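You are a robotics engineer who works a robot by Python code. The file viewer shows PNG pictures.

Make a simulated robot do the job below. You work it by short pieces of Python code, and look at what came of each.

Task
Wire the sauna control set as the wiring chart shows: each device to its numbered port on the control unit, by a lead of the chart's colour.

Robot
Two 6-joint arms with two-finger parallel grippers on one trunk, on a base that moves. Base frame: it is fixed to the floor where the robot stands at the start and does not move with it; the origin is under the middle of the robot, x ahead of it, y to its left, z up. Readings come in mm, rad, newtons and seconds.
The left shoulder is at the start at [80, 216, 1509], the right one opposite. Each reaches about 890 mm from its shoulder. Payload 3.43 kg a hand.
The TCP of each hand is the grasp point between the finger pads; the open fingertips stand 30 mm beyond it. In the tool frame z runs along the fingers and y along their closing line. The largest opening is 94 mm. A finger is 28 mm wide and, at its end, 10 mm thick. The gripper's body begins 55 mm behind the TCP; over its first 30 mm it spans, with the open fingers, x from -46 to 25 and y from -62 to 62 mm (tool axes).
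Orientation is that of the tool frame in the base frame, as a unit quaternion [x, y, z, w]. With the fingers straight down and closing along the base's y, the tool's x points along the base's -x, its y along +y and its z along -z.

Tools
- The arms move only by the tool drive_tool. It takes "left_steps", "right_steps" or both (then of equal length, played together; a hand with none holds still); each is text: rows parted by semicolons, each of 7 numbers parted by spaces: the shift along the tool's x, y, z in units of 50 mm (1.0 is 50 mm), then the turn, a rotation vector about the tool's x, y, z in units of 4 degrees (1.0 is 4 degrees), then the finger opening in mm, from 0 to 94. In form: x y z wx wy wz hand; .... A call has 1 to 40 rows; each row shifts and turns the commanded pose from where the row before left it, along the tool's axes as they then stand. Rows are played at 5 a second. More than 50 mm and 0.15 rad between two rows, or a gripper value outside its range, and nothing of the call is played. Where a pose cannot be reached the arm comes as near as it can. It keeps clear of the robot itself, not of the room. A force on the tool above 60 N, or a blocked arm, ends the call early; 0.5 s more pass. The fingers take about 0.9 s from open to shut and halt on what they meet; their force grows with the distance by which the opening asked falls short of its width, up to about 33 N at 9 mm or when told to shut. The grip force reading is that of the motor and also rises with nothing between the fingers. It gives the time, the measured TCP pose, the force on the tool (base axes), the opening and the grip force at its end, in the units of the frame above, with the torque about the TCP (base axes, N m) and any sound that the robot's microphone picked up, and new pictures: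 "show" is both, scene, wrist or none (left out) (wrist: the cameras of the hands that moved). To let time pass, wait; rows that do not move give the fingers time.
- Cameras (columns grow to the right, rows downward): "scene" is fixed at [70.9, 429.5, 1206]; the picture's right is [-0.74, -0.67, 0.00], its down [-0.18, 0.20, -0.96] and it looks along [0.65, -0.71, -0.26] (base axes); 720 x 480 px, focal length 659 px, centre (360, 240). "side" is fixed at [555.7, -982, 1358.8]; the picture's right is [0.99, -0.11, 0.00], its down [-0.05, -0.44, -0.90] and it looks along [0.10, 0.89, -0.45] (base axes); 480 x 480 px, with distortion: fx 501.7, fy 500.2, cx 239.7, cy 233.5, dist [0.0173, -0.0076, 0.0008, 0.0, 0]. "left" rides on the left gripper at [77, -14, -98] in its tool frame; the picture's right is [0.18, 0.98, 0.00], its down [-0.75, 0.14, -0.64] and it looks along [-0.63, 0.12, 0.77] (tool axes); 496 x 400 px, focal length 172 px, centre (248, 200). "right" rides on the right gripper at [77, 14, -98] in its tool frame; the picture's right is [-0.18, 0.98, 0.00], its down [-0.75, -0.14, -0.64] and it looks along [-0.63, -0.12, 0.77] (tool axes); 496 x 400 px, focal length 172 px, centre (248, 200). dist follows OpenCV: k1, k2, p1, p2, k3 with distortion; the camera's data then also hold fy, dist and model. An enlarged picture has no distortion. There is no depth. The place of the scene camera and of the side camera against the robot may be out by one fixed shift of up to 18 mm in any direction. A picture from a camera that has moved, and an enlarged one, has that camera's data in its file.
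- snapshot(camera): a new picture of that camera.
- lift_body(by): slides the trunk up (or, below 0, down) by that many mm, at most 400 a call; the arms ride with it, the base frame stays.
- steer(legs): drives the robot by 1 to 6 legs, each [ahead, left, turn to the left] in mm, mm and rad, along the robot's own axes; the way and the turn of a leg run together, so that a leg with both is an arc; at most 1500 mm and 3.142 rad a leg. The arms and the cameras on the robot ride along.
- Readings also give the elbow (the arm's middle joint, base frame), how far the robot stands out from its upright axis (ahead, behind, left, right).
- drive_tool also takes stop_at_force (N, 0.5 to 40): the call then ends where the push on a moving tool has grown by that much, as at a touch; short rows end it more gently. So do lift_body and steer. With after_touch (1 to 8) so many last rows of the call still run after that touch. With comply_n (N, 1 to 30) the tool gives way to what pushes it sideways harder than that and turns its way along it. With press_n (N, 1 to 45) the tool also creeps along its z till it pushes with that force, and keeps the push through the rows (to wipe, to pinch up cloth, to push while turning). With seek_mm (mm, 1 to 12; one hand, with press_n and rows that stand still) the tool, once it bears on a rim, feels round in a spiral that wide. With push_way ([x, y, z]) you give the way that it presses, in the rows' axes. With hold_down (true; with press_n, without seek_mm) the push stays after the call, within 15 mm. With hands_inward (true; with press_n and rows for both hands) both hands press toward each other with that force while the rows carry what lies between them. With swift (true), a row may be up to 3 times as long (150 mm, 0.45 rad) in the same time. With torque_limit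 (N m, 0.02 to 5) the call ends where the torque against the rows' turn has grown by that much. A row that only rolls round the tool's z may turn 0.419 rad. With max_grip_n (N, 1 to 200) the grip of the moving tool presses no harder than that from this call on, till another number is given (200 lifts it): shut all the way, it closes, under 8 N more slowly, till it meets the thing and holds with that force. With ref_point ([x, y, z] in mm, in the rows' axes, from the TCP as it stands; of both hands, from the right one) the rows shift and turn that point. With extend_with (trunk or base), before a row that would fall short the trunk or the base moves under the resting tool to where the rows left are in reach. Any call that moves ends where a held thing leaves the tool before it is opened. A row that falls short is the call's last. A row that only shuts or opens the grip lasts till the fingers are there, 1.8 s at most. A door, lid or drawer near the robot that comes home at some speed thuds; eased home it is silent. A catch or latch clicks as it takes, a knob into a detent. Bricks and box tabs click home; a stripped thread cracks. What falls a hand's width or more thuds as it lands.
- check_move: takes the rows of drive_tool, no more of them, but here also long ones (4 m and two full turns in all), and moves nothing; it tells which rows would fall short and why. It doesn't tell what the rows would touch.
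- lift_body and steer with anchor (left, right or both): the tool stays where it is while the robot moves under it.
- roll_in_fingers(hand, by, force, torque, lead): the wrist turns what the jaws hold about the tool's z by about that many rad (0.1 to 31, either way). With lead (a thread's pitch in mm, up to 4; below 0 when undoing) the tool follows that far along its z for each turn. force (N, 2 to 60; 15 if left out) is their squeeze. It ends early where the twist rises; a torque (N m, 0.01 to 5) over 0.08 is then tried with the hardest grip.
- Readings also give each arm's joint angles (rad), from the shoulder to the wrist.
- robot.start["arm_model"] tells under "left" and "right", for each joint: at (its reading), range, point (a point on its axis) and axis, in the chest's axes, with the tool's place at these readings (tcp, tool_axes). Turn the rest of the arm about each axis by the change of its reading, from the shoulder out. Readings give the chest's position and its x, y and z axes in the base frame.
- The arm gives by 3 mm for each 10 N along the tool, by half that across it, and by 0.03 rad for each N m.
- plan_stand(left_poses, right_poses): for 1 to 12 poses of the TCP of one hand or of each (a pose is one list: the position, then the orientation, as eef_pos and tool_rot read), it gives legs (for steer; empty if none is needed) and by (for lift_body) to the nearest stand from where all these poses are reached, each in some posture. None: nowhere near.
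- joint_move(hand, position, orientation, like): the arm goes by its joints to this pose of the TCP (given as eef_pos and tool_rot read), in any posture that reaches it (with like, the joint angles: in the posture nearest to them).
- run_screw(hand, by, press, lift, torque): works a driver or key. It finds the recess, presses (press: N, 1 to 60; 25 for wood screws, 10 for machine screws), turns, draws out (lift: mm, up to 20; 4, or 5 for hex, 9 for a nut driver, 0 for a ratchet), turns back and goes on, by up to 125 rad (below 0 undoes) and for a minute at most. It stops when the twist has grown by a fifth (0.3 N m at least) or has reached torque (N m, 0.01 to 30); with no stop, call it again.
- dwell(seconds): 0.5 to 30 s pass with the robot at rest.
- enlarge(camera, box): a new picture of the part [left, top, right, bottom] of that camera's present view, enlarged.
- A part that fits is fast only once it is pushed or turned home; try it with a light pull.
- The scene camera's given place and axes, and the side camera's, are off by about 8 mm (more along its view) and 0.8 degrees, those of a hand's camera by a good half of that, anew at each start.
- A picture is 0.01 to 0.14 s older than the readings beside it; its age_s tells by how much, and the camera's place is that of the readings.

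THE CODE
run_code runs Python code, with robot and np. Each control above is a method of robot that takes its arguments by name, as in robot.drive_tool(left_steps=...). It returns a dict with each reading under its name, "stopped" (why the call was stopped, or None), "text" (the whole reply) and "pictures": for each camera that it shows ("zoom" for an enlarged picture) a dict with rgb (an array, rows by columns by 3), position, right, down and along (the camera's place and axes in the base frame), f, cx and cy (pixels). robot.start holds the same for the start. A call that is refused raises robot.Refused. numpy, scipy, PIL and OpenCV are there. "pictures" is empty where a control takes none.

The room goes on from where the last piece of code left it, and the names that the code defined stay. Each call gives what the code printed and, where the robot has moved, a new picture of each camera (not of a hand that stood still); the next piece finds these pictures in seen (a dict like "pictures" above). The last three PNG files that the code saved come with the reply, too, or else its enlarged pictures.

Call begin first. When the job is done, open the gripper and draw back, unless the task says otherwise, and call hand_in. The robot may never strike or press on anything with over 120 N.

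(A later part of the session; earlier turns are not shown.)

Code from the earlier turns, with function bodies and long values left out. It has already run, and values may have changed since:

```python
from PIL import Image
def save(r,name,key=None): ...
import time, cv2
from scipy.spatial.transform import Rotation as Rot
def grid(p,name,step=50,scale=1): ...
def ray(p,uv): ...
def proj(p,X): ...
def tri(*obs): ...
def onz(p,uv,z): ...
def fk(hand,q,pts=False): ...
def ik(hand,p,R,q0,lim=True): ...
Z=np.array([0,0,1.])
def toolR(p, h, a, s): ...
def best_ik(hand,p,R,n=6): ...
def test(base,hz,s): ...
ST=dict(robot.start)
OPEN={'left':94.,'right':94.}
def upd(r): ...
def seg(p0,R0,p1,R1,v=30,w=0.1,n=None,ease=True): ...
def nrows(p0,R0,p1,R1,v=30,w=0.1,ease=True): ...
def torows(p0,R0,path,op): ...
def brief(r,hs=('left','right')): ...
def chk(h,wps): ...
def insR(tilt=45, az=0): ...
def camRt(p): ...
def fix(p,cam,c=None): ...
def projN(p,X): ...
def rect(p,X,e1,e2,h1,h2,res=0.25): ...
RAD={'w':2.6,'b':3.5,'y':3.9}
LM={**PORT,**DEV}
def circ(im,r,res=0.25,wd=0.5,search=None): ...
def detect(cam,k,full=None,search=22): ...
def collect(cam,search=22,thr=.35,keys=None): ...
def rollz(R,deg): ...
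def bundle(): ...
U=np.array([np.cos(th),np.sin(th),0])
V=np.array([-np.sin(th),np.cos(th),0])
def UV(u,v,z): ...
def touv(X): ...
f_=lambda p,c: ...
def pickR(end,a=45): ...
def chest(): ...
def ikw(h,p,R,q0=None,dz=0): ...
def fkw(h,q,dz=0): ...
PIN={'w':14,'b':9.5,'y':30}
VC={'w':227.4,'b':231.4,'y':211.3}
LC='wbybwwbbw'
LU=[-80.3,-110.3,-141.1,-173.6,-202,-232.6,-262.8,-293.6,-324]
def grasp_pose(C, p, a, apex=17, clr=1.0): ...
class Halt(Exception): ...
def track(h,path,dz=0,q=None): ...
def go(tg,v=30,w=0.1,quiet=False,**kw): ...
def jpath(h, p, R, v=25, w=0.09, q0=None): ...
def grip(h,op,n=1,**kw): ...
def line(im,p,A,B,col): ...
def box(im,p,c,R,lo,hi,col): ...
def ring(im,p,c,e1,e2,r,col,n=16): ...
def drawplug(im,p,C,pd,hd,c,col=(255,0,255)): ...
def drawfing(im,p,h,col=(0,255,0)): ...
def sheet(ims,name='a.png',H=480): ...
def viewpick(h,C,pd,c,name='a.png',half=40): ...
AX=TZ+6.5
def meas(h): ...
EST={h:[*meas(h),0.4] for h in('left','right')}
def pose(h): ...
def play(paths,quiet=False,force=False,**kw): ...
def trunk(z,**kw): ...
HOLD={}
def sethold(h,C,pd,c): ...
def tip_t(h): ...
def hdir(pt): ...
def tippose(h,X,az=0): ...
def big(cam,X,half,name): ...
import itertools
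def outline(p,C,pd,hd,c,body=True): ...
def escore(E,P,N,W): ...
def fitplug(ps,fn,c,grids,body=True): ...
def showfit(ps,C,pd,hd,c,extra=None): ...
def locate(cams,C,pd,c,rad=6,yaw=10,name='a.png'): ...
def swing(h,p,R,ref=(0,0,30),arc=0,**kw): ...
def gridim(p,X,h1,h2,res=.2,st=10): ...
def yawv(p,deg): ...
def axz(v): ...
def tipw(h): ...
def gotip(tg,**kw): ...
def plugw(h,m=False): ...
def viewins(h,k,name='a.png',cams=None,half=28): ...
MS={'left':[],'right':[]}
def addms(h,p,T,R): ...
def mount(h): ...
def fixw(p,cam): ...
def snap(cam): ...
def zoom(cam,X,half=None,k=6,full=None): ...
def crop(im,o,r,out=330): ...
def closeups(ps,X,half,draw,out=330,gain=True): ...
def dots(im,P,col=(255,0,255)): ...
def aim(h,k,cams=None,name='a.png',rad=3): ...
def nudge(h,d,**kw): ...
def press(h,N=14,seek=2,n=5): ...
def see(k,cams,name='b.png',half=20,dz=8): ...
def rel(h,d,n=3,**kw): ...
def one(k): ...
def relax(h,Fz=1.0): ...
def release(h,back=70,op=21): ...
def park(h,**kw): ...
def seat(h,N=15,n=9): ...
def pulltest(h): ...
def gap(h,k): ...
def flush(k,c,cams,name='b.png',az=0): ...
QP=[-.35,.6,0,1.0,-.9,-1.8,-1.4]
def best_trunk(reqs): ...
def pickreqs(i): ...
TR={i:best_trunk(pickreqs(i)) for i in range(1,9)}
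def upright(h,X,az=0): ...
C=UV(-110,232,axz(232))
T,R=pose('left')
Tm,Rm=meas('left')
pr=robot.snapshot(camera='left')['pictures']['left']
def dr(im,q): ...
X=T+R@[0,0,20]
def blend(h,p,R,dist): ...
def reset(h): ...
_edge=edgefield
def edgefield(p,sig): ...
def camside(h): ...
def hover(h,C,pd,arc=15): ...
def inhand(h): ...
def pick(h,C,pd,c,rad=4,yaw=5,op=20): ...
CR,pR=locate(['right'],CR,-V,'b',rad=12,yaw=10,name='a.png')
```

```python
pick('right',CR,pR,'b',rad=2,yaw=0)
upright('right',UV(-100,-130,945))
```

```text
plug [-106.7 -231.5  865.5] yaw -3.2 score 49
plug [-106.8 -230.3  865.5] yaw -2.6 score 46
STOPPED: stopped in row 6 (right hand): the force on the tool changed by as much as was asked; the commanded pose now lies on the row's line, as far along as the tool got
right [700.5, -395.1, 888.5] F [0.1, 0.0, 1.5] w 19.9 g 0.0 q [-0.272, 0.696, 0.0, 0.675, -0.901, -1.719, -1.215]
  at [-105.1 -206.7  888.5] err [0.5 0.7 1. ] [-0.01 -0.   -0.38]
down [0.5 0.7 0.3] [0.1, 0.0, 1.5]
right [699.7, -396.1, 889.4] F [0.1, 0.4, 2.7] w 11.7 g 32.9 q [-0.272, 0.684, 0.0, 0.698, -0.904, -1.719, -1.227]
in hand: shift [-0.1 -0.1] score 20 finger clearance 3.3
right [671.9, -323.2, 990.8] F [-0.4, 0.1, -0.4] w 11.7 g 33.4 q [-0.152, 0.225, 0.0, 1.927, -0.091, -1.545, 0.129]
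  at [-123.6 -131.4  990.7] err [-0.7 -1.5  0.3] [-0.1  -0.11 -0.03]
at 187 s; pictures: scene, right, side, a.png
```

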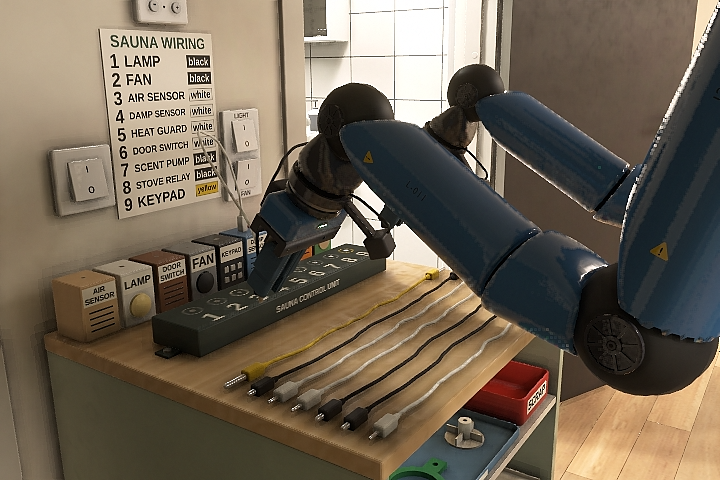

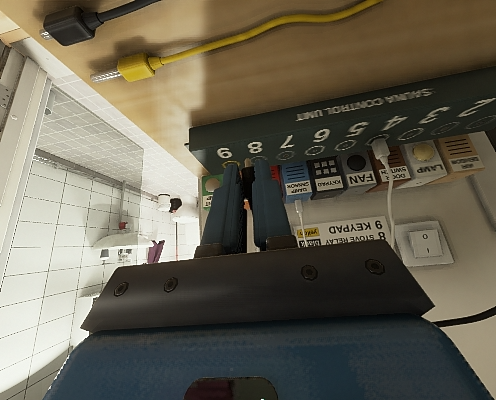

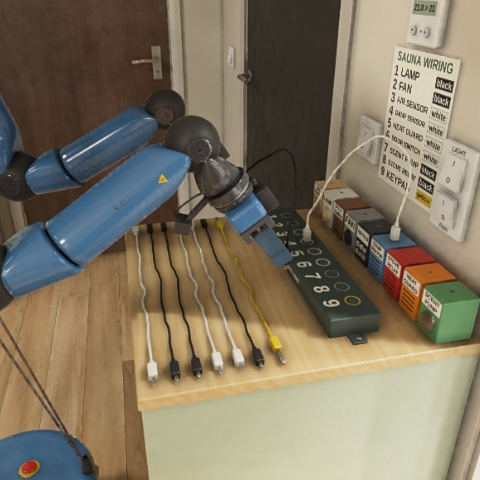

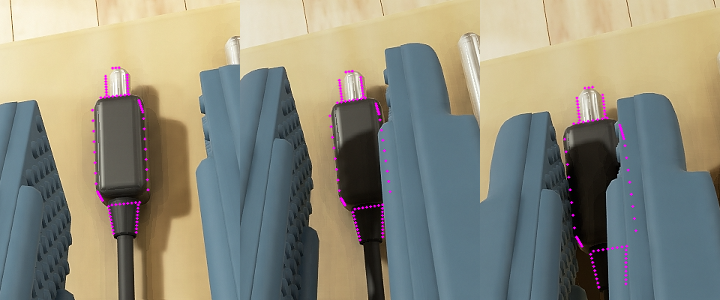

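```python
gotip({'right':(UV(-10,-170,990),15),'left':(UV(-70,70,975),0)},quiet=True)
trunk(1300,anchor='both')
gotip({'right':(LM['stove']+40*Z,15),'left':(UV(-70,40,975),0)},quiet=True)
gotip({'right':(LM['stove']+8*Z,15)},v=10)
off=aim('right','stove')
```

```text
trunk 1300.4 [ -92.   70. 1022.] [ -31. -175. 1037.]
right [896.5, -284.3, 986.3] F [-0.2, 0.8, -0.6] w 11.7 g 32.4 q [-0.059, 0.939, 0.0, 0.864, 0.126, -1.206, -0.216]
  at [ 104.7 -122.4  986.9] err [-0.6 -0.7 -0.5] [-0.01 -0.03  0.19]
wrist socket off [0.2 0.5 0.5] s 0.87
tip-socket [-1.62 -1.14  7.55] vs model [-1.  -0.6  0.1] tilt 1.4 score 27
at 194 s; pictures: scene, right, left, side, a.png
```

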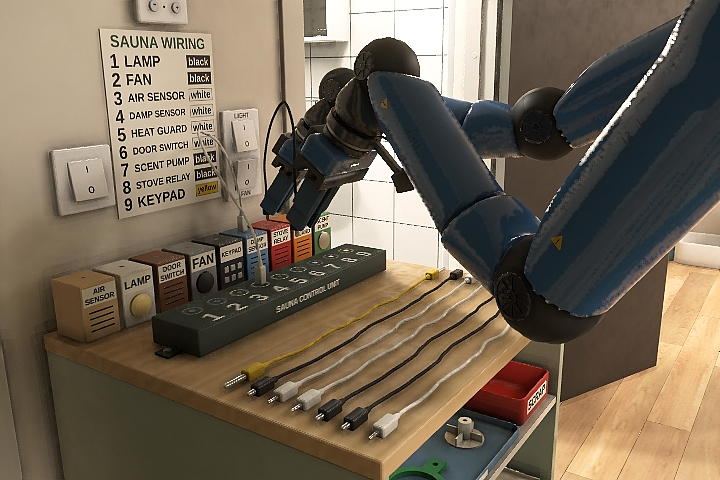

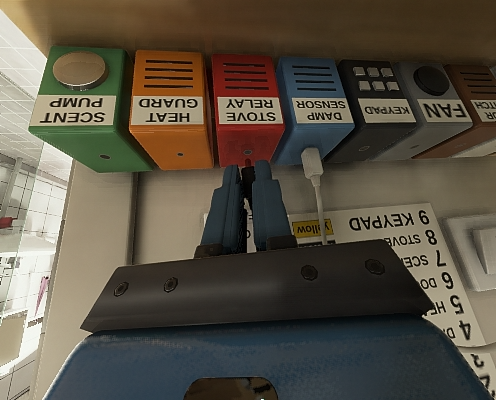

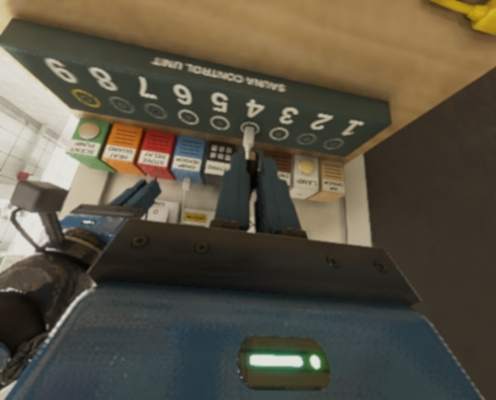

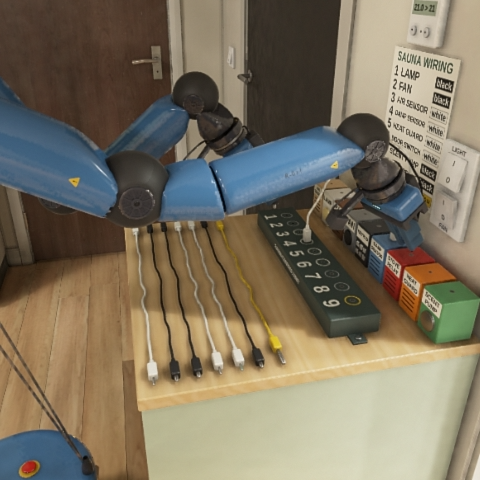

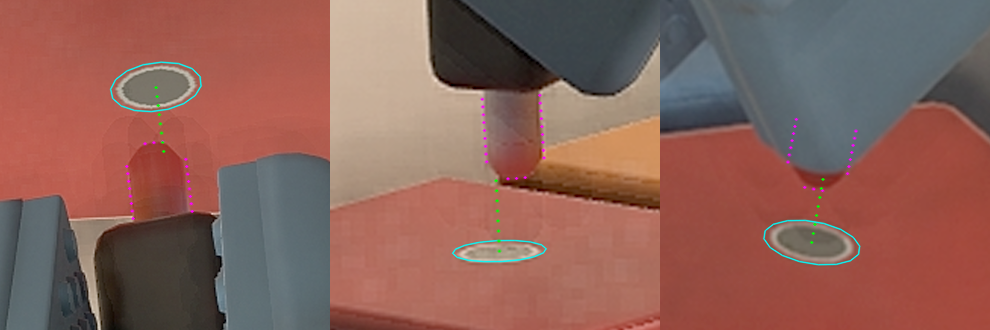

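```python
def press(h,N=14,seek=2,n=5):
    T,R=pose(h);kw=dict(press_n=N,push_way=(R.T@-Z).round(4).tolist())
    if seek: kw['seek_mm']=seek
    r=upd(robot.drive_tool(**{h+'_steps':';'.join(['0 0 0 0 0 0 0']*n)},**kw));reset(h)
    print([l for l in r['text'].split('\n') if l.startswith(('the ','heard','stopped'))])
    print(' moved',(touv(pose(h)[0])-touv(T)).round(1),'rot',np.degrees(Rot.from_matrix(pose(h)[1]@R.T).as_rotvec()).round(1),'F',ST[h+'_wrist_force']);return r
def plugin(h,k,off,cams=None,N=15):
    c=HOLD[h]['c']
    if np.linalg.norm(off[:2])>.6:
        nudge(h,-off+5.5*Z,quiet=True);off=aim(h,k,cams,rad=2)
        if np.linalg.norm(off[:2])>1.1: nudge(h,-off+5*Z,quiet=True);off=aim(h,k,cams,rad=2)
    if np.linalg.norm(off[:2])>1.6: raise Halt('aim poor')
    z0=pose(h)[0][2]-off[2]
    r=press(h,N=N-1)
    if z0-pose(h)[0][2]<PIN[c]-4.5: raise Halt('not in')
    seat(h,N);print('depth %.1f of %.1f'%(z0-pose(h)[0][2],PIN[c]))
    pulltest(h);print('depth after pull %.1f'%(z0-pose(h)[0][2]))
plugin('right','stove',off)
release('right')
flush('stove','b',('right','scene','side'),az=15)
```

```text
wrist socket off [0.3 0.1 0.5] s 0.86
tip-socket [0.28 0.52 4.48] vs model [-0.5 -0.2 -0.1] tilt -3.4 score 25
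['the right tool went since the first touch: [-1.4, -0.7, -7.2]', 'heard: snap', 'stopped in row 5 (right hand): it sank and bears again, or is held from two sides; the commanded pose is now the measured one']
 moved [ -1.6  -0.3 -14.7] rot [ 1.1 -2.4  0.2] F [-2.4, -0.7, 2.4]
 seat [ 0.2 -1.5 -1.4] [-5.0, -1.4, 13.5]
depth 11.6 of 9.5
 rel [-1.25 -0.35  8.  ] z 968.1 F [-1.4, -0.4, 5.3]
 rel [-0.35 -0.1   4.68] z 968.9 F [-0.7, -0.1, -5.0]
depth after pull 10.6
 rel [-0.245 -0.035 -4.5  ] z 968.6 F [-0.4, 0.9, 3.3]
 rel [-0.14   0.315  1.725] z 968.7 F [-1.0, 0.1, 2.0]
right [898.0, -283.0, 968.0] F [0.0, 0.1, -0.6] w 20.8 g 0.0 q [-0.058, 0.892, 0.0, 0.883, 0.14, -1.127, -0.225]
right [856.8, -300.6, 1023.7] F [-0.2, -0.8, 0.4] w 20.8 g 0.1 q [-0.044, 0.787, 0.0, 1.267, 0.136, -1.405, -0.201]
  at [  63.3 -133.8 1023.5] err [-1.  -0.4  0.2] [ 0.01 -0.12 -0.15]
at 208 s; pictures: scene, right, side, a.png, b.png
```

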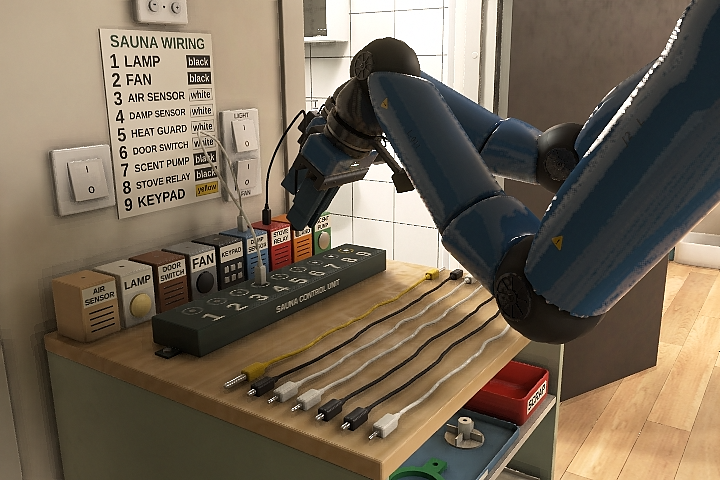

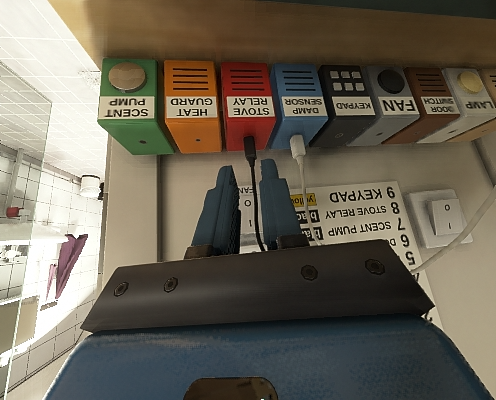

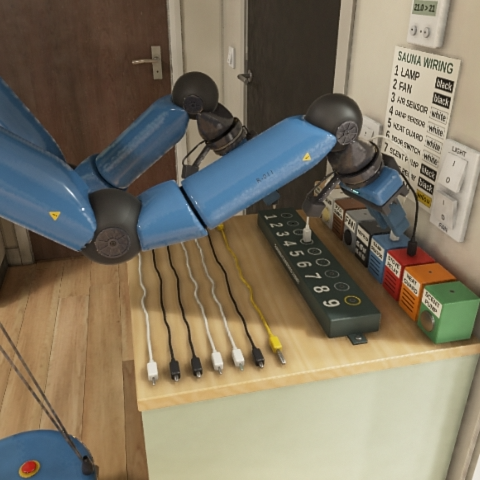

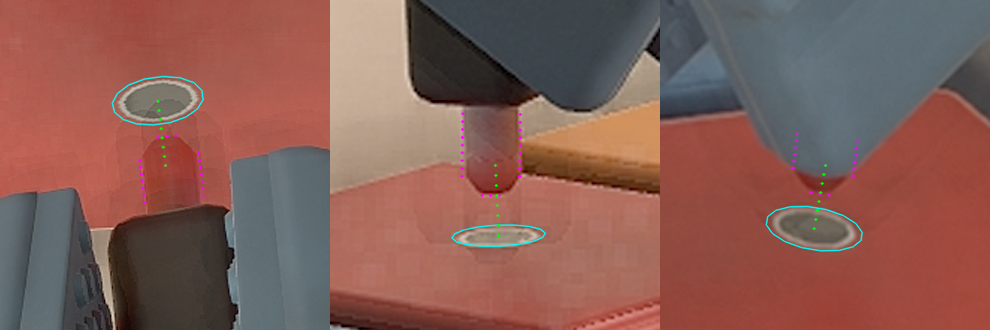

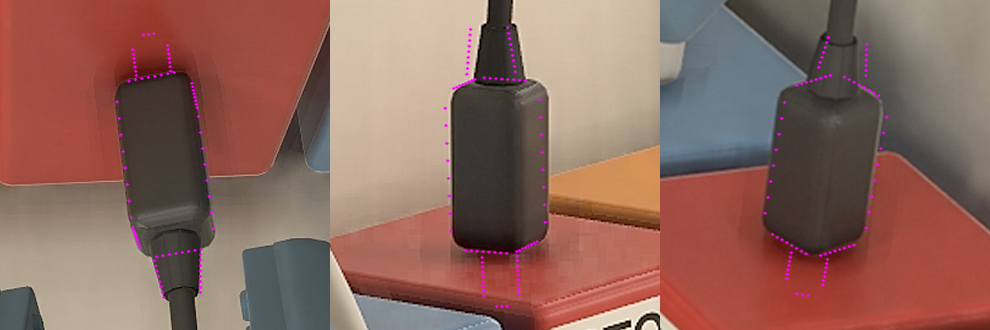

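```python
def parkat(h,u,v,z,tilt=50,az=0,**kw): return play({h:swing(h,UV(u,v,z),insR(tilt,az))},quiet=True,**kw)
T,R=pose('right');go({'right':(T-50*U+10*Z-70*V,R)},quiet=True)
parkat('right',-200,-340,990)
gotip({'left':(UV(-40,-110,965),-10)},quiet=True)
gotip({'left':(LM[8]+35*Z,-10)},v=15,quiet=True)
gotip({'left':(LM[8]+8*Z,-10)},v=10)
off=aim('left',8)
```

```text
left [771.1, -300.2, 947.9] F [0.6, -0.3, -0.7] w 11.6 g 32.7 q [-0.597, 0.813, 0.0, 0.988, -0.25, -1.243, 0.435]
  at [ -22.4 -122.   948.5] err [-0.  -0.1 -0.4] [0.02 0.04 0.11]
wrist socket off [ 0.8 -0.4  1.2] s 0.84
tip-socket [-2.26  2.35  4.8 ] vs model [-2.2  2.4 -2.7] tilt -0.0 score 11
at 218 s; pictures: scene, right, left, side, a.png
```

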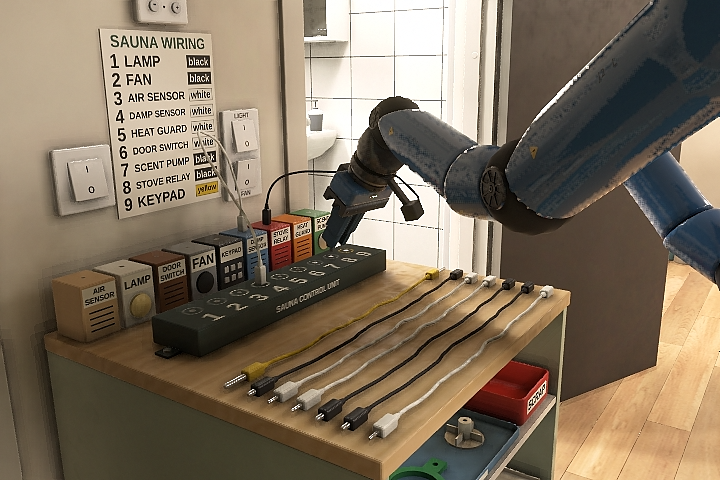

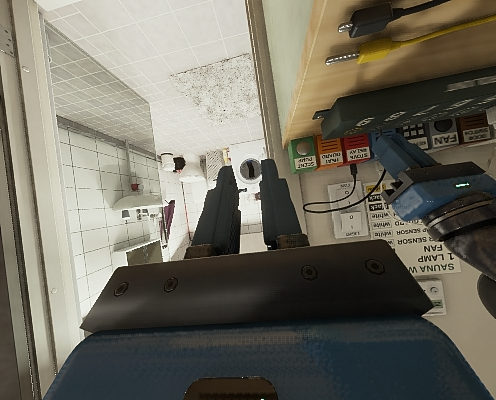

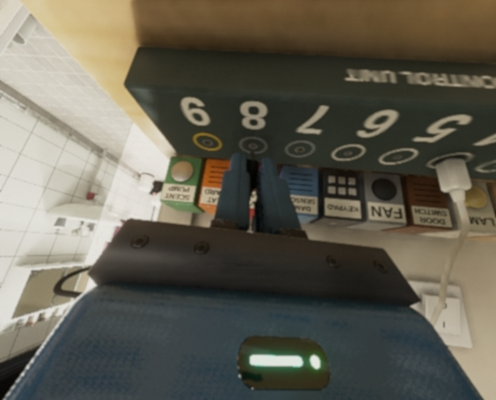

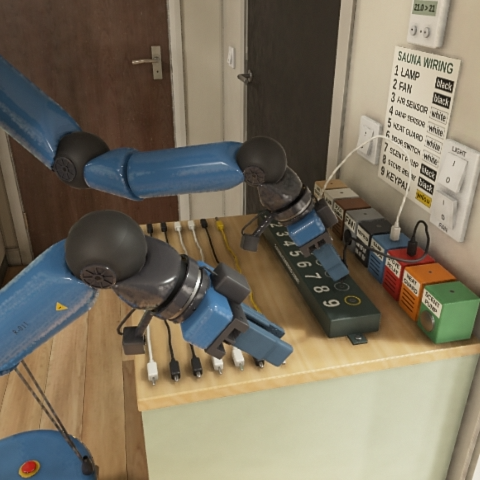

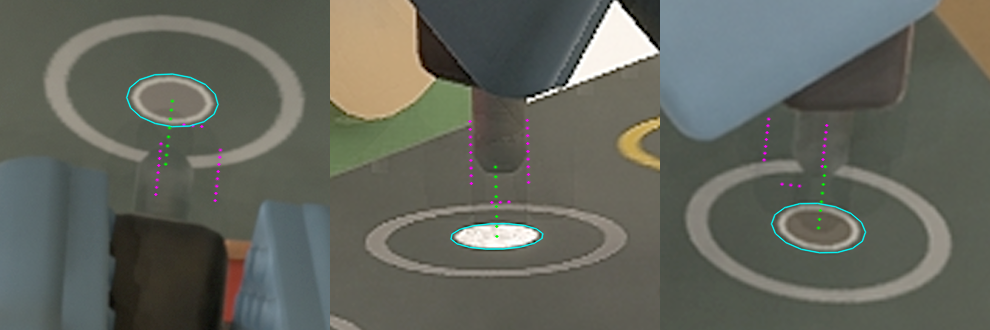

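```python
MASKH=[None]
def _edge(p,sig):
    g=cv2.GaussianBlur(np.log(p['rgb'].astype(np.float32)+15),(0,0),sig)
    gx=cv2.Sobel(g,cv2.CV_32F,1,0)*sig/8;gy=cv2.Sobel(g,cv2.CV_32F,0,1)*sig/8
    z=((gx+1j*gy)**2).sum(-1);m=np.abs(z);z=z/(m+1e-9)*np.sqrt(m)/(np.sqrt(m)+0.04)
    return z.real.astype(np.float32),z.imag.astype(np.float32)
def edgefield(p,sig):
    a,b=_edge(p,sig);h=MASKH[0] or p['cam']
    if h in MS:
        T,R=pose(h);T=T+p.get('shift',0);w=ST[h+'_width']/2;m=np.zeros(a.shape,np.uint8);own=p['cam']==h
        for sg in((1,-1) if own else (np.sign((p['position']-T)@R[:,1]),)):
            for xs,ys,zs in(((-14,14),(w,w+11),(0,30)),((-15,15),(w-1.5,w+16),(-50,6))):
                P=np.array(list(itertools.product(xs,[sg*y for y in ys],zs)));cv2.fillConvexPoly(m,cv2.convexHull(projN(p,T+P@R.T).astype(np.int32)),1)
        m=cv2.dilate(m,np.ones((7,7) if own else (11,11),np.uint8))>0;a[m]=0;b[m]=0
    return a,b
def aim(h,k,cams=None,name='a.png',rad=3):
    S=LM[k];c=HOLD[h]['c'];C,pd,hd=plugw(h);L=13+PIN[c];tip=C+L*pd;ps=[]
    for cam in cams or (h,'scene','side'):
        p=zoom(cam,S+(8+PIN[c]/2)*Z,half=24+PIN[c]/3)
        if cam in MS:
            a,b,s=circ(rect(p,S,-V,-U,14,14),RAD[c],search=8);off=-a*V-b*U
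            d=S-p['position'];d/=np.linalg.norm(d);off-=d*(off@d);p['position']=p['position']-off;p['shift']=-off if cam==h else 0
            if s<.6: print('weak socket',s)
        ps.append(p)
    sd=np.cross(pd,hd)
    def fn(x):
        p2=pd+hd*x[3]*.03;p2/=np.linalg.norm(p2);return tip+x[0]*U+x[1]*V+x[2]*Z-L*p2,p2,np.cross(sd,p2)
    g=np.arange(-rad,rad+.1,1);MASKH[0]=h
    try: x,Sc=fitplug(ps,fn,c,[g,g,[-3,-1.5,0,1.5],[0]],body=True)
    finally: MASKH[0]=None
    C2,p2,h2=fn(x);t2=C2+L*p2;rel=touv(t2)-touv(S)
    print('tip-socket',rel.round(2),'vs model',x[:3].round(1),'tilt %.1f score %.0f'%(np.degrees(x[3]*.03),Sc))
    def dr(im,q):
        P,N,W=outline(q,C2,p2,h2,c,True);dots(im,P[W>0]);ring(im,q,S,U,V,RAD[c]+1,(0,255,255));dots(im,projN(q,np.array([S+Z*z for z in range(0,8,1)])),(0,255,0))
    sheet(closeups(ps,S+((rel[2]+PIN[c])*.5+2)*Z,max(17,(rel[2]+PIN[c])*.5+8),dr),name,300)
    return t2-S
off=aim('left',8)
```

```text
tip-socket [-0.76  0.02  6.76] vs model [-0.7  0.  -0.8] tilt 0.4 score 58
at 218 s; pictures: a.png
```

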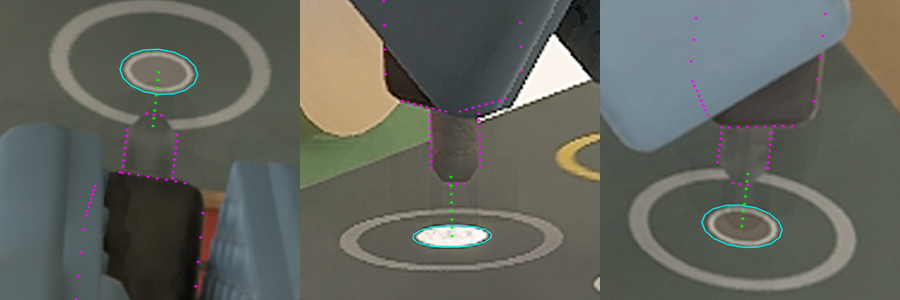

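```python
plugin('left',8,off)
release('left')
flush(8,'b',('left','scene','side'),az=-10)
T,R=pose('left');go({'left':(T-60*U+10*Z+60*V,R)},quiet=True);park('left',quiet=True)
def overview(X=None,half=170,name='c.png'):
    X=UV(60,-50,990) if X is None else X
    sheet([zoom('scene',X,half=half)['rgb'],zoom('side',X,half=half*1.1)['rgb']],name,480)
overview()
```

```text
tip-socket [-0.31 -0.09  5.01] vs model [-0.9 -0.  -0.7] tilt 0.3 score 52
['the left tool went since the first touch: [-1.5, -0.5, -7.5]', 'heard: snap', 'stopped in row 5 (left hand): it sank and bears again, or is held from two sides; the commanded pose is now the measured one']
 moved [ -2.    0.5 -16.4] rot [ 0.  -2.4  0.9] F [-2.5, 0.6, 2.8]
 seat [ 0.8 -0.5  1.2] [-3.2, 3.0, 15.8]
depth 10.2 of 9.5
 rel [-0.8   0.75  8.  ] z 931.8 F [-1.8, 1.0, 3.5]
 rel [-0.45  0.25  3.6 ] z 931.7 F [0.4, -3.1, -0.6]
 rel [ 0.1   -0.775  1.2  ] z 931.8 F [0.4, -0.5, -4.7]
depth after pull 9.9
 rel [ 0.14  -0.175 -4.275] z 931.7 F [-3.6, 0.1, -0.6]
 rel [-1.26   0.035 -1.2  ] z 931.5 F [0.4, -0.5, 3.9]
 rel [ 0.14  -0.175  2.175] z 931.6 F [2.0, 1.6, 0.6]
 rel [ 0.7   0.56 -0.3 ] z 931.6 F [0.2, 0.8, 3.3]
 rel [0.07  0.28  1.725] z 931.7 F [-0.5, -3.0, -1.4]
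left [770.7, -300.1, 931.2] F [1.0, 0.2, -0.9] w 20.6 g 0.0 q [-0.606, 0.784, 0.0, 0.979, -0.288, -1.175, 0.476]
left [728.1, -299.3, 986.5] F [0.1, -0.5, -0.3] w 20.6 g 0.0 q [-0.639, 0.693, 0.0, 1.325, -0.286, -1.426, 0.433]
  at [ -64.9 -115.4  986.6] err [-0.  -0.1 -0.2] [-0.04  0.   -0.08]
at 242 s; pictures: scene, left, side, a.png, b.png, c.png
```

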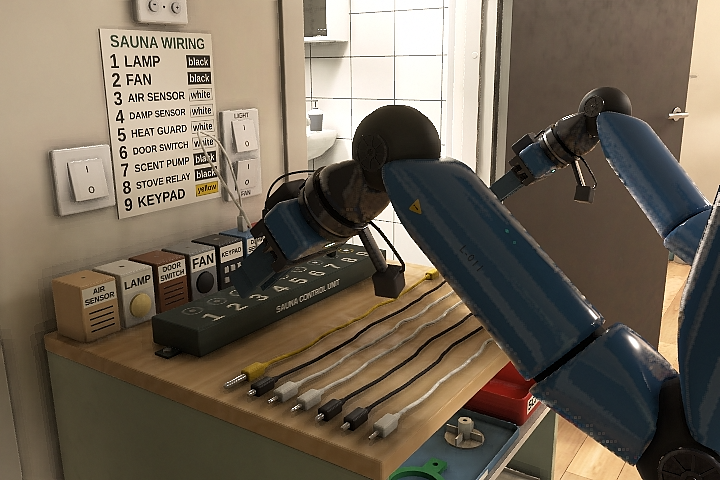

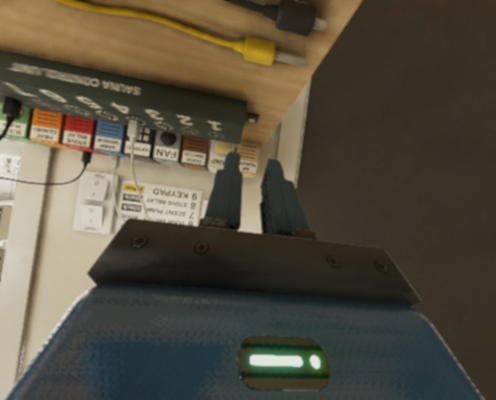

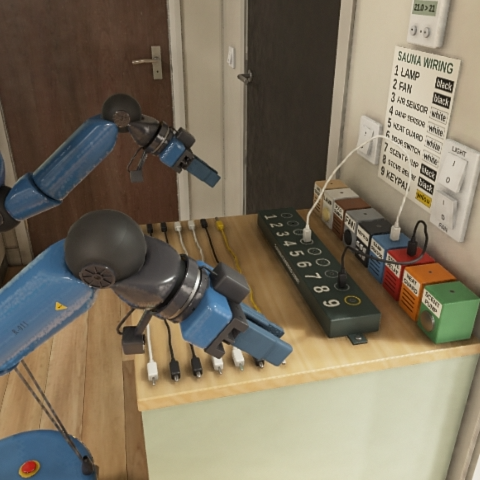

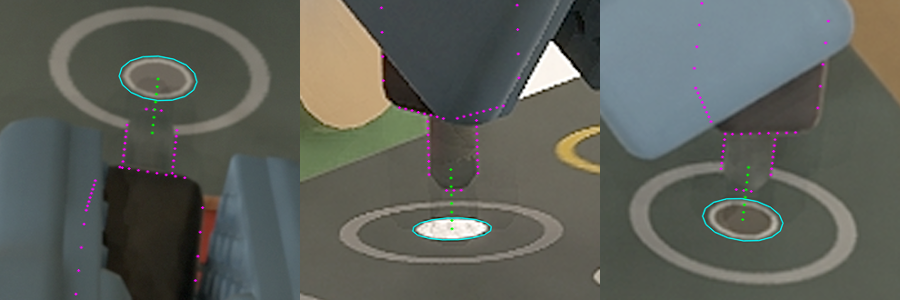

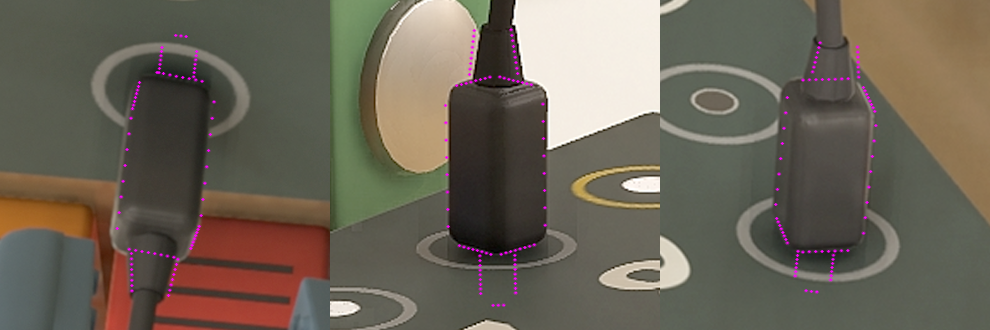

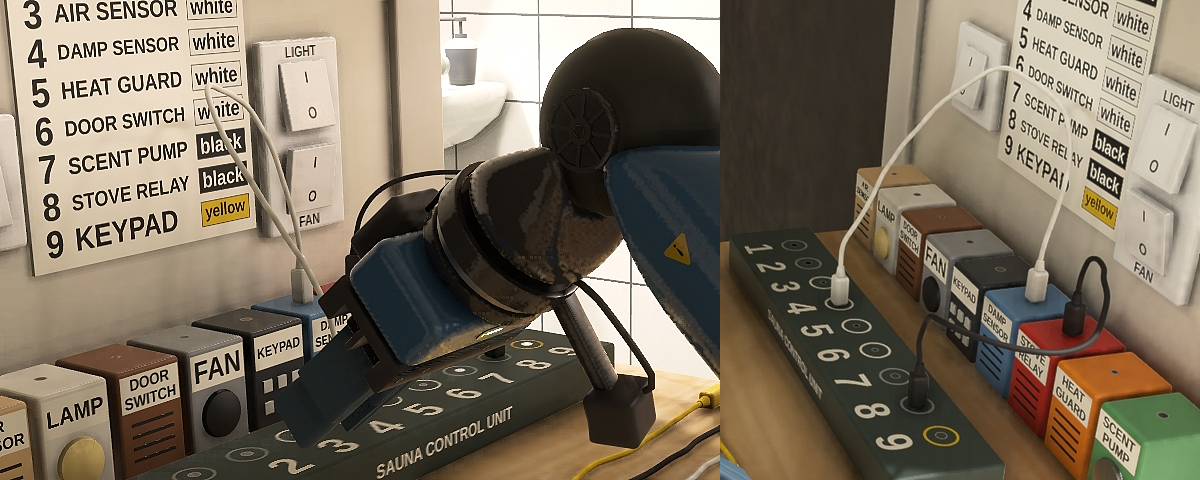

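```python
def relax(h,Fz=1.0):
    for i in range(3):
        F=np.array(ST[h+'_wrist_force'])-[0,0,Fz]
        if np.abs(F).max()<3: break
        rel(h,np.clip(F*[.25,.25,.55],-8,8),n=3)
def rel(h,d,n=3,**kw):
    T,R=pose(h);row=' '.join('%.5f'%x for x in R.T@np.array(d)/50/n)+' 0 0 0 %.1f'%OPEN[h]
    r=upd(robot.drive_tool(**{h+'_steps':';'.join([row]*n+['0 0 0 0 0 0 %.1f'%OPEN[h]]*2)},**kw));reset(h);brief(r,());print(' F',ST[h+'_wrist_force'],end='');return r
def take_left(i):
    C=UV(LU[i],VC[LC[i]],AX);hover('left',C,V);pick('left',C,V,LC[i])
    Image.open('a.png').save('b.png')
def find_right(i):
    CR=UV(LU[i]+2,-VC[LC[i]]+6,axz(-220));hover('right',CR,-V)
    return locate(['right'],CR,-V,LC[i],rad=12,yaw=10,name='a.png')
park('right',quiet=True);trunk(TR[2][1])
take_left(2)
upright('left',UV(LU[2],145,915))
CR,pR=find_right(2)
```

```text
trunk 1396.6 [-171.  216. 1089.] [-170. -214. 1088.]
plug [-141.8  210.2  866.3] yaw 0.5 score 92
plug [-138.1  212.3  866.3] yaw 1.3 score 73
Traceback (most recent call last):
  File "code57", line 17, in <module>
    take_left(2)
    ~~~~~~~~~^^^
  File "code57", line 11, in take_left
    C=UV(LU[i],VC[LC[i]],AX);hover('left',C,V);pick('left',C,V,LC[i])
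                                               ~~~~^^^^^^^^^^^^^^^^^^
  File "code49", line 34, in pick
    if np.linalg.norm(C2-C1)>3.5 or np.linalg.norm(p2-p1)>.06: raise Halt('fits disagree')
                                                               ^^^^^^^^^^^^^^^^^^^^^^^^^^^
Halt: fits disagree
at 254 s; pictures: scene, right, left, side, a.png
```

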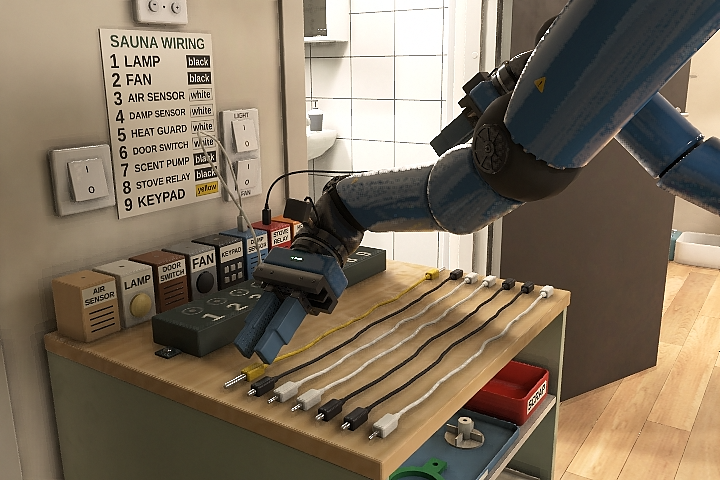

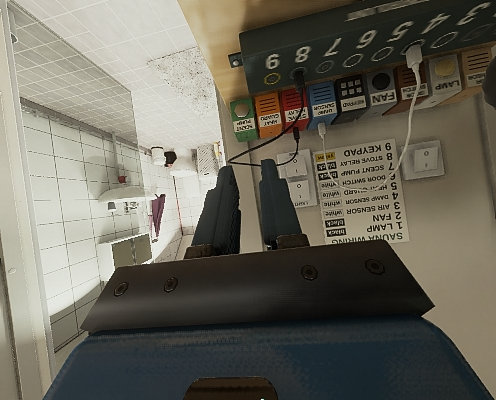

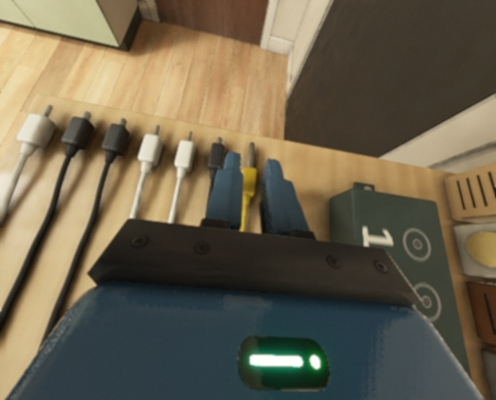

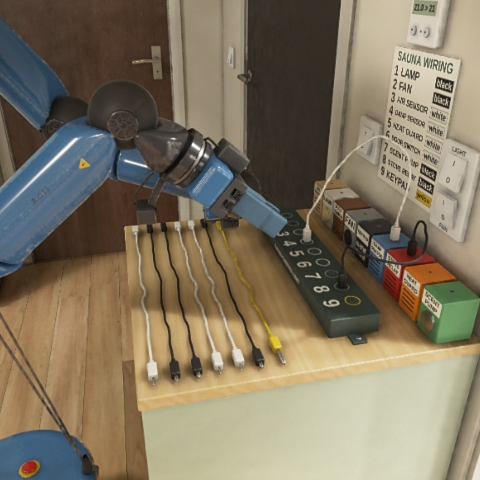

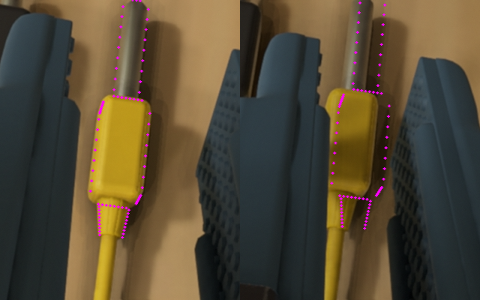

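```python
def _edge(p,sig):
    L=np.log(p['rgb'].astype(np.float32)+15)
    if MASKH[0] is None: L=np.dstack([L.mean(2)*.7,2*(L[...,0]-L[...,2]),2*(L[...,0]-L[...,1])]);k=.12
    else: k=.04
    g=cv2.GaussianBlur(L,(0,0),sig)
    gx=cv2.Sobel(g,cv2.CV_32F,1,0)*sig/8;gy=cv2.Sobel(g,cv2.CV_32F,0,1)*sig/8
    z=((gx+1j*gy)**2).sum(-1);m=np.abs(z);z=z/(m+1e-9)*np.sqrt(m)/(np.sqrt(m)+k)
    return z.real.astype(np.float32),z.imag.astype(np.float32)
C=UV(LU[2],211,AX);pick('left',C,V,'y',rad=2,yaw=0,op=21);Image.open('a.png').save('b.png')
upright('left',UV(LU[2],145,915))
CR,pR=find_right(2)
```

```text
plug [-141.6  211.6  866.3] yaw 0.4 score 54
plug [-141.5  211.4  866.3] yaw 0.3 score 55
down [-0.4 -0.4 -0.5] [-0.5, 0.4, 0.8]
left [611.1, -9.5, 889.0] F [-0.5, -0.6, 1.2] w 11.6 g 33.1 q [-0.417, 0.67, 0.0, 0.593, -0.855, -1.717, -1.079]
in hand: shift [ 1.5 -0.3] score 37 finger clearance 5.0
left [594.6, -54.5, 983.8] F [0.0, -1.0, -0.3] w 11.6 g 32.7 q [-0.258, 0.094, 0.0, 1.944, -0.147, -1.447, 0.237]
  at [-164.3  145.   983.6] err [-0.5 -0.1  1. ] [-0.29  0.18  0.21]
plug [-135.3 -197.8  865.5] yaw -6.9 score 81
at 272 s; pictures: scene, right, left, side, b.png, a.png
```

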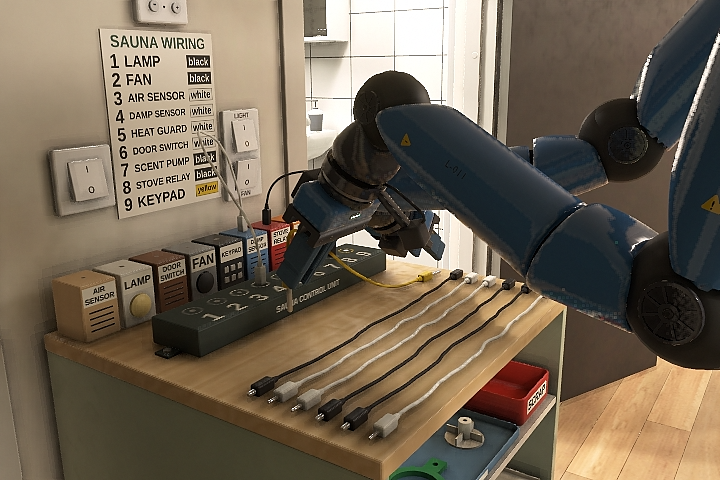

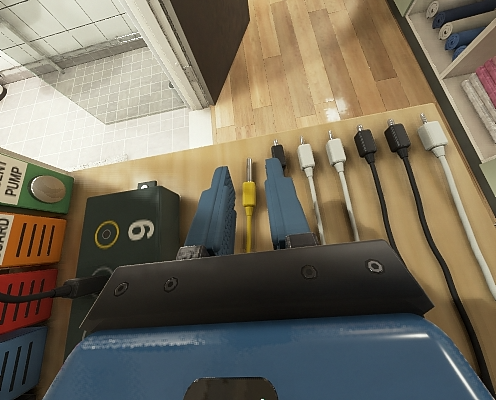

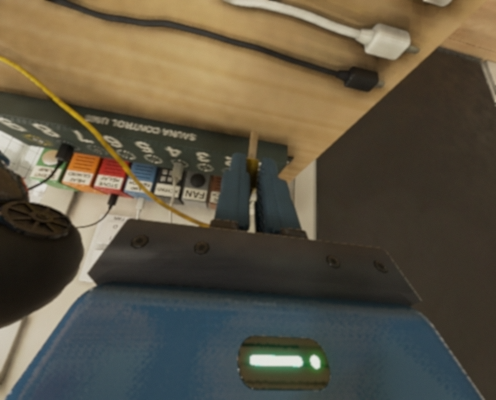

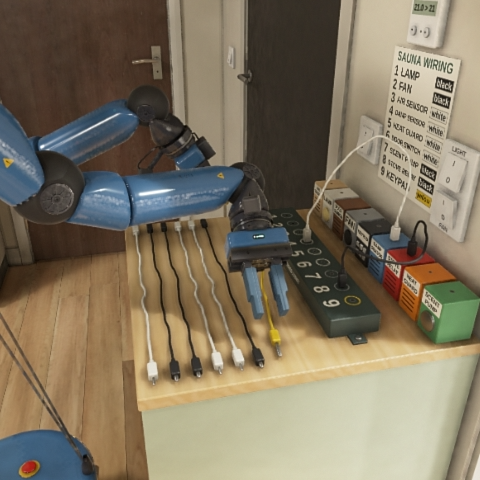

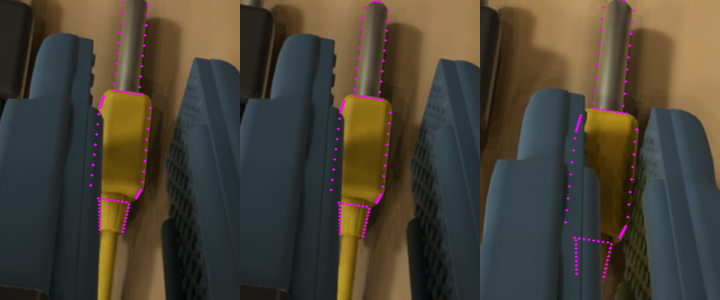

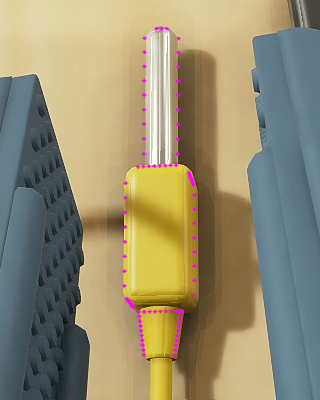

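```python
pick('right',CR,pR,'y',rad=2,yaw=0,op=21)
upright('right',UV(-120,-130,935))
```

```text
plug [-135.3 -197.7  865.6] yaw -6.9 score 79
plug [-136.2 -196.7  865.6] yaw -6.8 score 63
STOPPED: stopped in row 6 (right hand): the force on the tool changed by as much as was asked; the commanded pose now lies on the row's line, as far along as the tool got
right [667.9, -366.7, 887.2] F [-0.1, -0.8, 1.0] w 21.1 g 0.1 q [-0.339, 0.789, 0.0, 0.354, -0.836, -1.667, -0.962]
  at [-133.6 -174.2  887.2] err [-0.1 -0.4 -0.3] [-0.38 -0.13  0.13]
down [-0.1 -0.4 -1. ] [-0.1, -0.8, 1.0]
right [667.9, -366.4, 887.2] F [-0.1, -0.3, 1.8] w 11.9 g 32.7 q [-0.339, 0.792, 0.0, 0.347, -0.836, -1.663, -0.958]
in hand: shift [-0.4  0. ] score 43 finger clearance 3.0
right [653.3, -324.7, 1002.0] F [-0.4, -0.5, 0.3] w 11.9 g 33.1 q [-0.155, 0.145, 0.0, 1.937, -0.087, -1.473, 0.138]
  at [-142.5 -130.5 1001.8] err [ 0.3 -0.5  1.1] [ 0.27 -0.18  0.08]
at 284 s; pictures: scene, right, side, a.png
```

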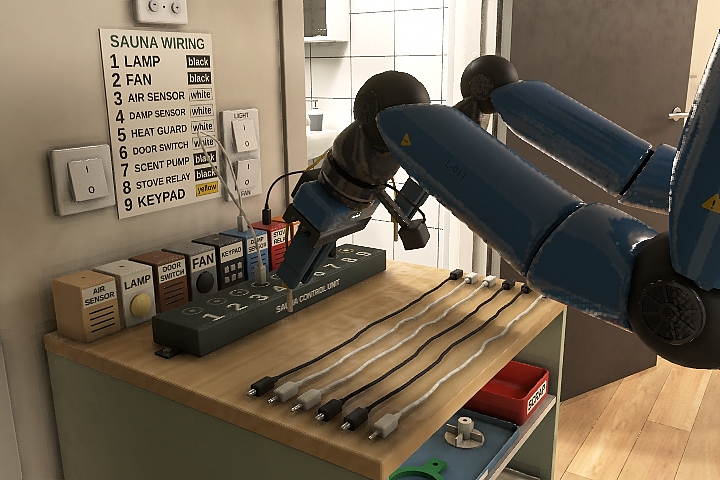

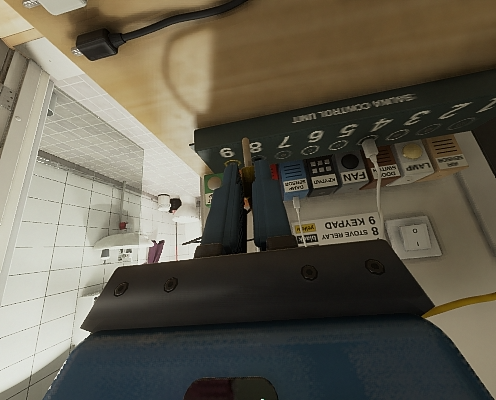

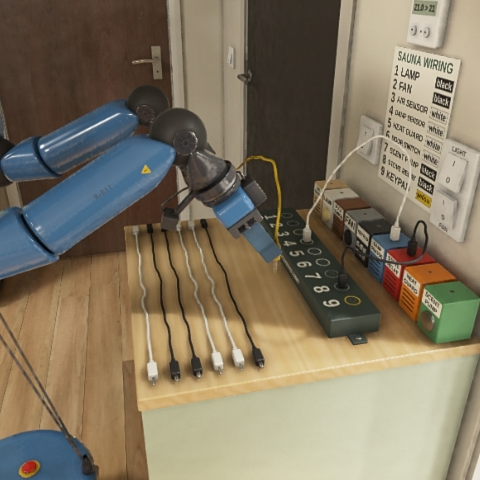

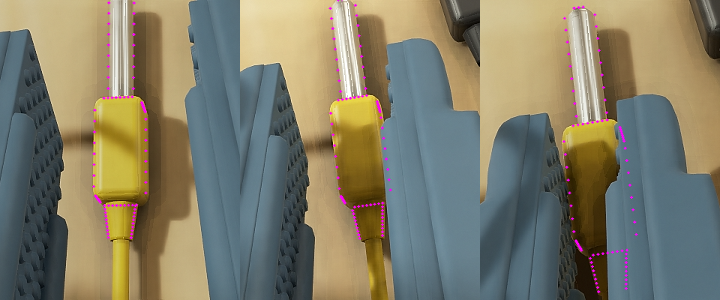

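```python
gotip({'left':(UV(-70,-20,960),10),'right':(UV(-90,-240,950),0)},quiet=True)
trunk(1300,anchor='both')
gotip({'left':(LM['key']+22*Z-40*U-8*V,10),'right':(UV(-50,-220,950),0)},v=18,quiet=True)
gotip({'left':(LM['key']+9*Z,10)},v=10,stop_at_force=4)
off=aim('left','key');overview(UV(80,-30,1020))
```

```text
trunk 1301.1 [ -91.  -25. 1028.] [-113. -240. 1017.]
Traceback (most recent call last):
  File "code60", line 5, in <module>
    gotip({'left':(LM['key']+9*Z,10)},v=10,stop_at_force=4)
    ~~~~~^^^^^^^^^^^^^^^^^^^^^^^^^^^^^^^^^^^^^^^^^^^^^^^^^^
  File "code33", line 4, in gotip
    return play({h:swing(h,*tippose(h,X,az),ref=tip_t(h),**{k:kw[k] for k in('v','w') if k in kw}) for h,(X,az) in tg.items()},**{k:v for k,v in kw.items() if k not in('v','w')})
                   ~~~~~^^^^^^^^^^^^^^^^^^^^^^^^^^^^^^^^^^^^^^^^^^^^^^^^^^^^^^^^^^^^^^^^^^^^^^^^^^
  File "code27", line 3, in swing
    P=jpath(h,p,R,**kw);pa,Ra=pose(h);a=pa+Ra@ref;b=p+R@ref;n=len(P);out=[]
  File "code18", line 34, in jpath
    if e>1: raise Halt('no ik %.1f'%e)
            ^^^^^^^^^^^^^^^^^^^^^^^^^^
Halt: no ik 7.4
at 292 s; pictures: scene, right, left, side
```

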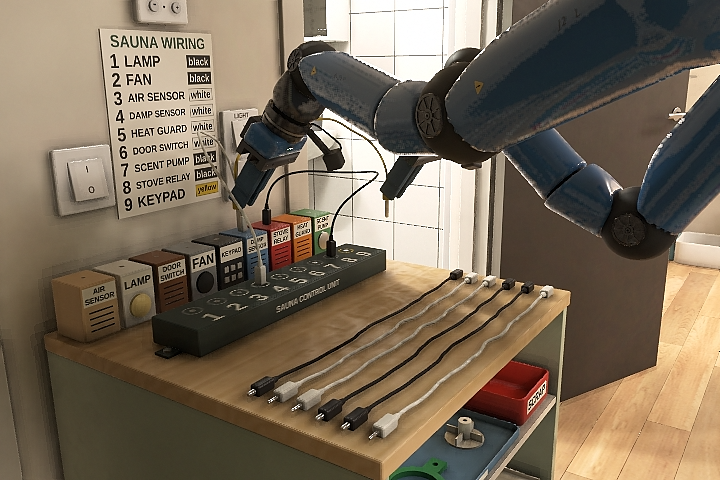

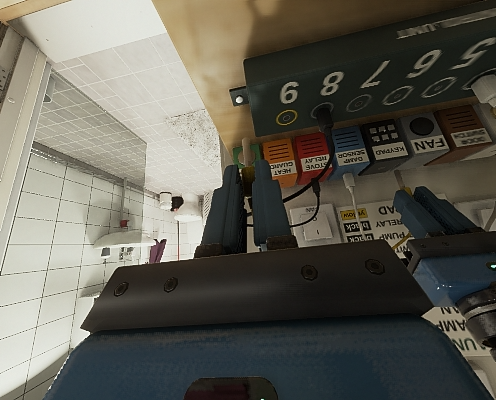

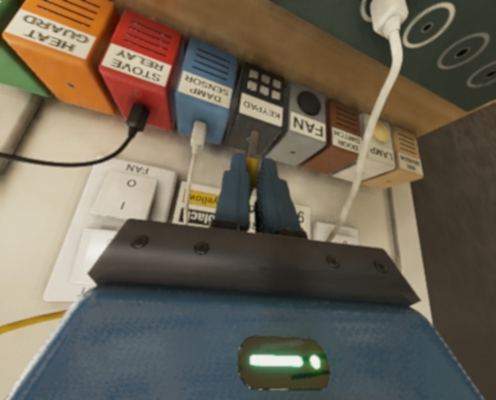

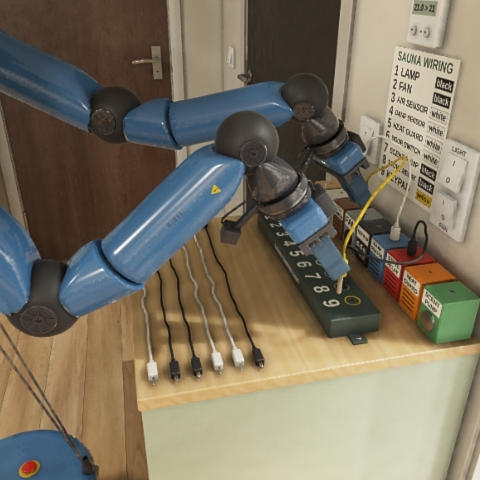

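```python
def reach(h,k,azs,zs):
    cz=ST['chest position'][2]
    for az in azs:
        s=''
        for z in zs:
            T,R=tippose(h,LM[k]-PIN[HOLD[h]['c']]*Z-4*Z,az);q,e,m=ikw(h,T,R,[0,.8,0,.9,0,-1.2,0],z-cz);s+='  z%d e%.0f elbow %.2f m%.2f'%(z,e,q[3],m)
        print(h,k,az,s)
reach('left','key',(10,5,0,-5,-10),(1300,1260,1220))
print(touv(ST['right_elbow']),touv(ST['chest position']))
```

```text
left key 10   z1300 e14 elbow 0.22 m0.18  z1260 e8 elbow 0.22 m0.18  z1220 e3 elbow 0.22 m0.18
left key 5   z1300 e10 elbow 0.22 m0.18  z1260 e3 elbow 0.22 m0.18  z1220 e0 elbow 0.38 m0.35
left key 0   z1300 e6 elbow 0.22 m0.18  z1260 e0 elbow 0.33 m0.30  z1220 e0 elbow 0.51 m0.48
left key -5   z1300 e3 elbow 0.22 m0.18  z1260 e0 elbow 0.46 m0.42  z1220 e0 elbow 0.58 m0.54
left key -10   z1300 e1 elbow 0.22 m0.18  z1260 e0 elbow 0.51 m0.48  z1220 e0 elbow 0.62 m0.58
[-446.466 -203.033  991.5  ] [-719.417   23.976 1301.1  ]
at 292 s; pictures: none, as the robot has not moved
```

```python
gotip({'left':(LM['key']+25*Z-50*U-8*V,0),'right':(UV(-35,-225,935),0)},quiet=True)
print(ikw('right',*pose('right'),dz=-70),touv(fkw('right',ikw('right',*pose('right'),dz=-70)[0],-70)[2][2]))
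trunk(1232,anchor='both')
gotip({'left':(LM['key']+9*Z,-2)},v=10,stop_at_force=4)
off=aim('left','key');overview(UV(80,-30,1020))
```

```text
(array([ 0.073,  0.587,  0.   ,  1.849,  0.043, -1.823, -0.049]), np.float64(1.3136222577003468e-13), np.float64(0.18399474968185636)) [-409.006 -208.011  950.051]
trunk 1233.4 [  54.  -10. 1028.] [ -57. -224. 1001.]
left [881.4, -161.4, 1008.7] F [-0.2, 0.0, -0.8] w 11.6 g 33.8 q [-0.361, 1.203, 0.0, 0.604, -0.201, -1.223, 0.339]
  at [ 105.1    0.7 1009.6] err [ 0.5  0.  -1.1] [ 0.06 -0.11  0.06]
tip-socket [-0.69 -0.41  6.61] vs model [-1.3 -0.4 -1.3] tilt 0.1 score 160
at 298 s; pictures: scene, right, left, side, a.png, c.png
```

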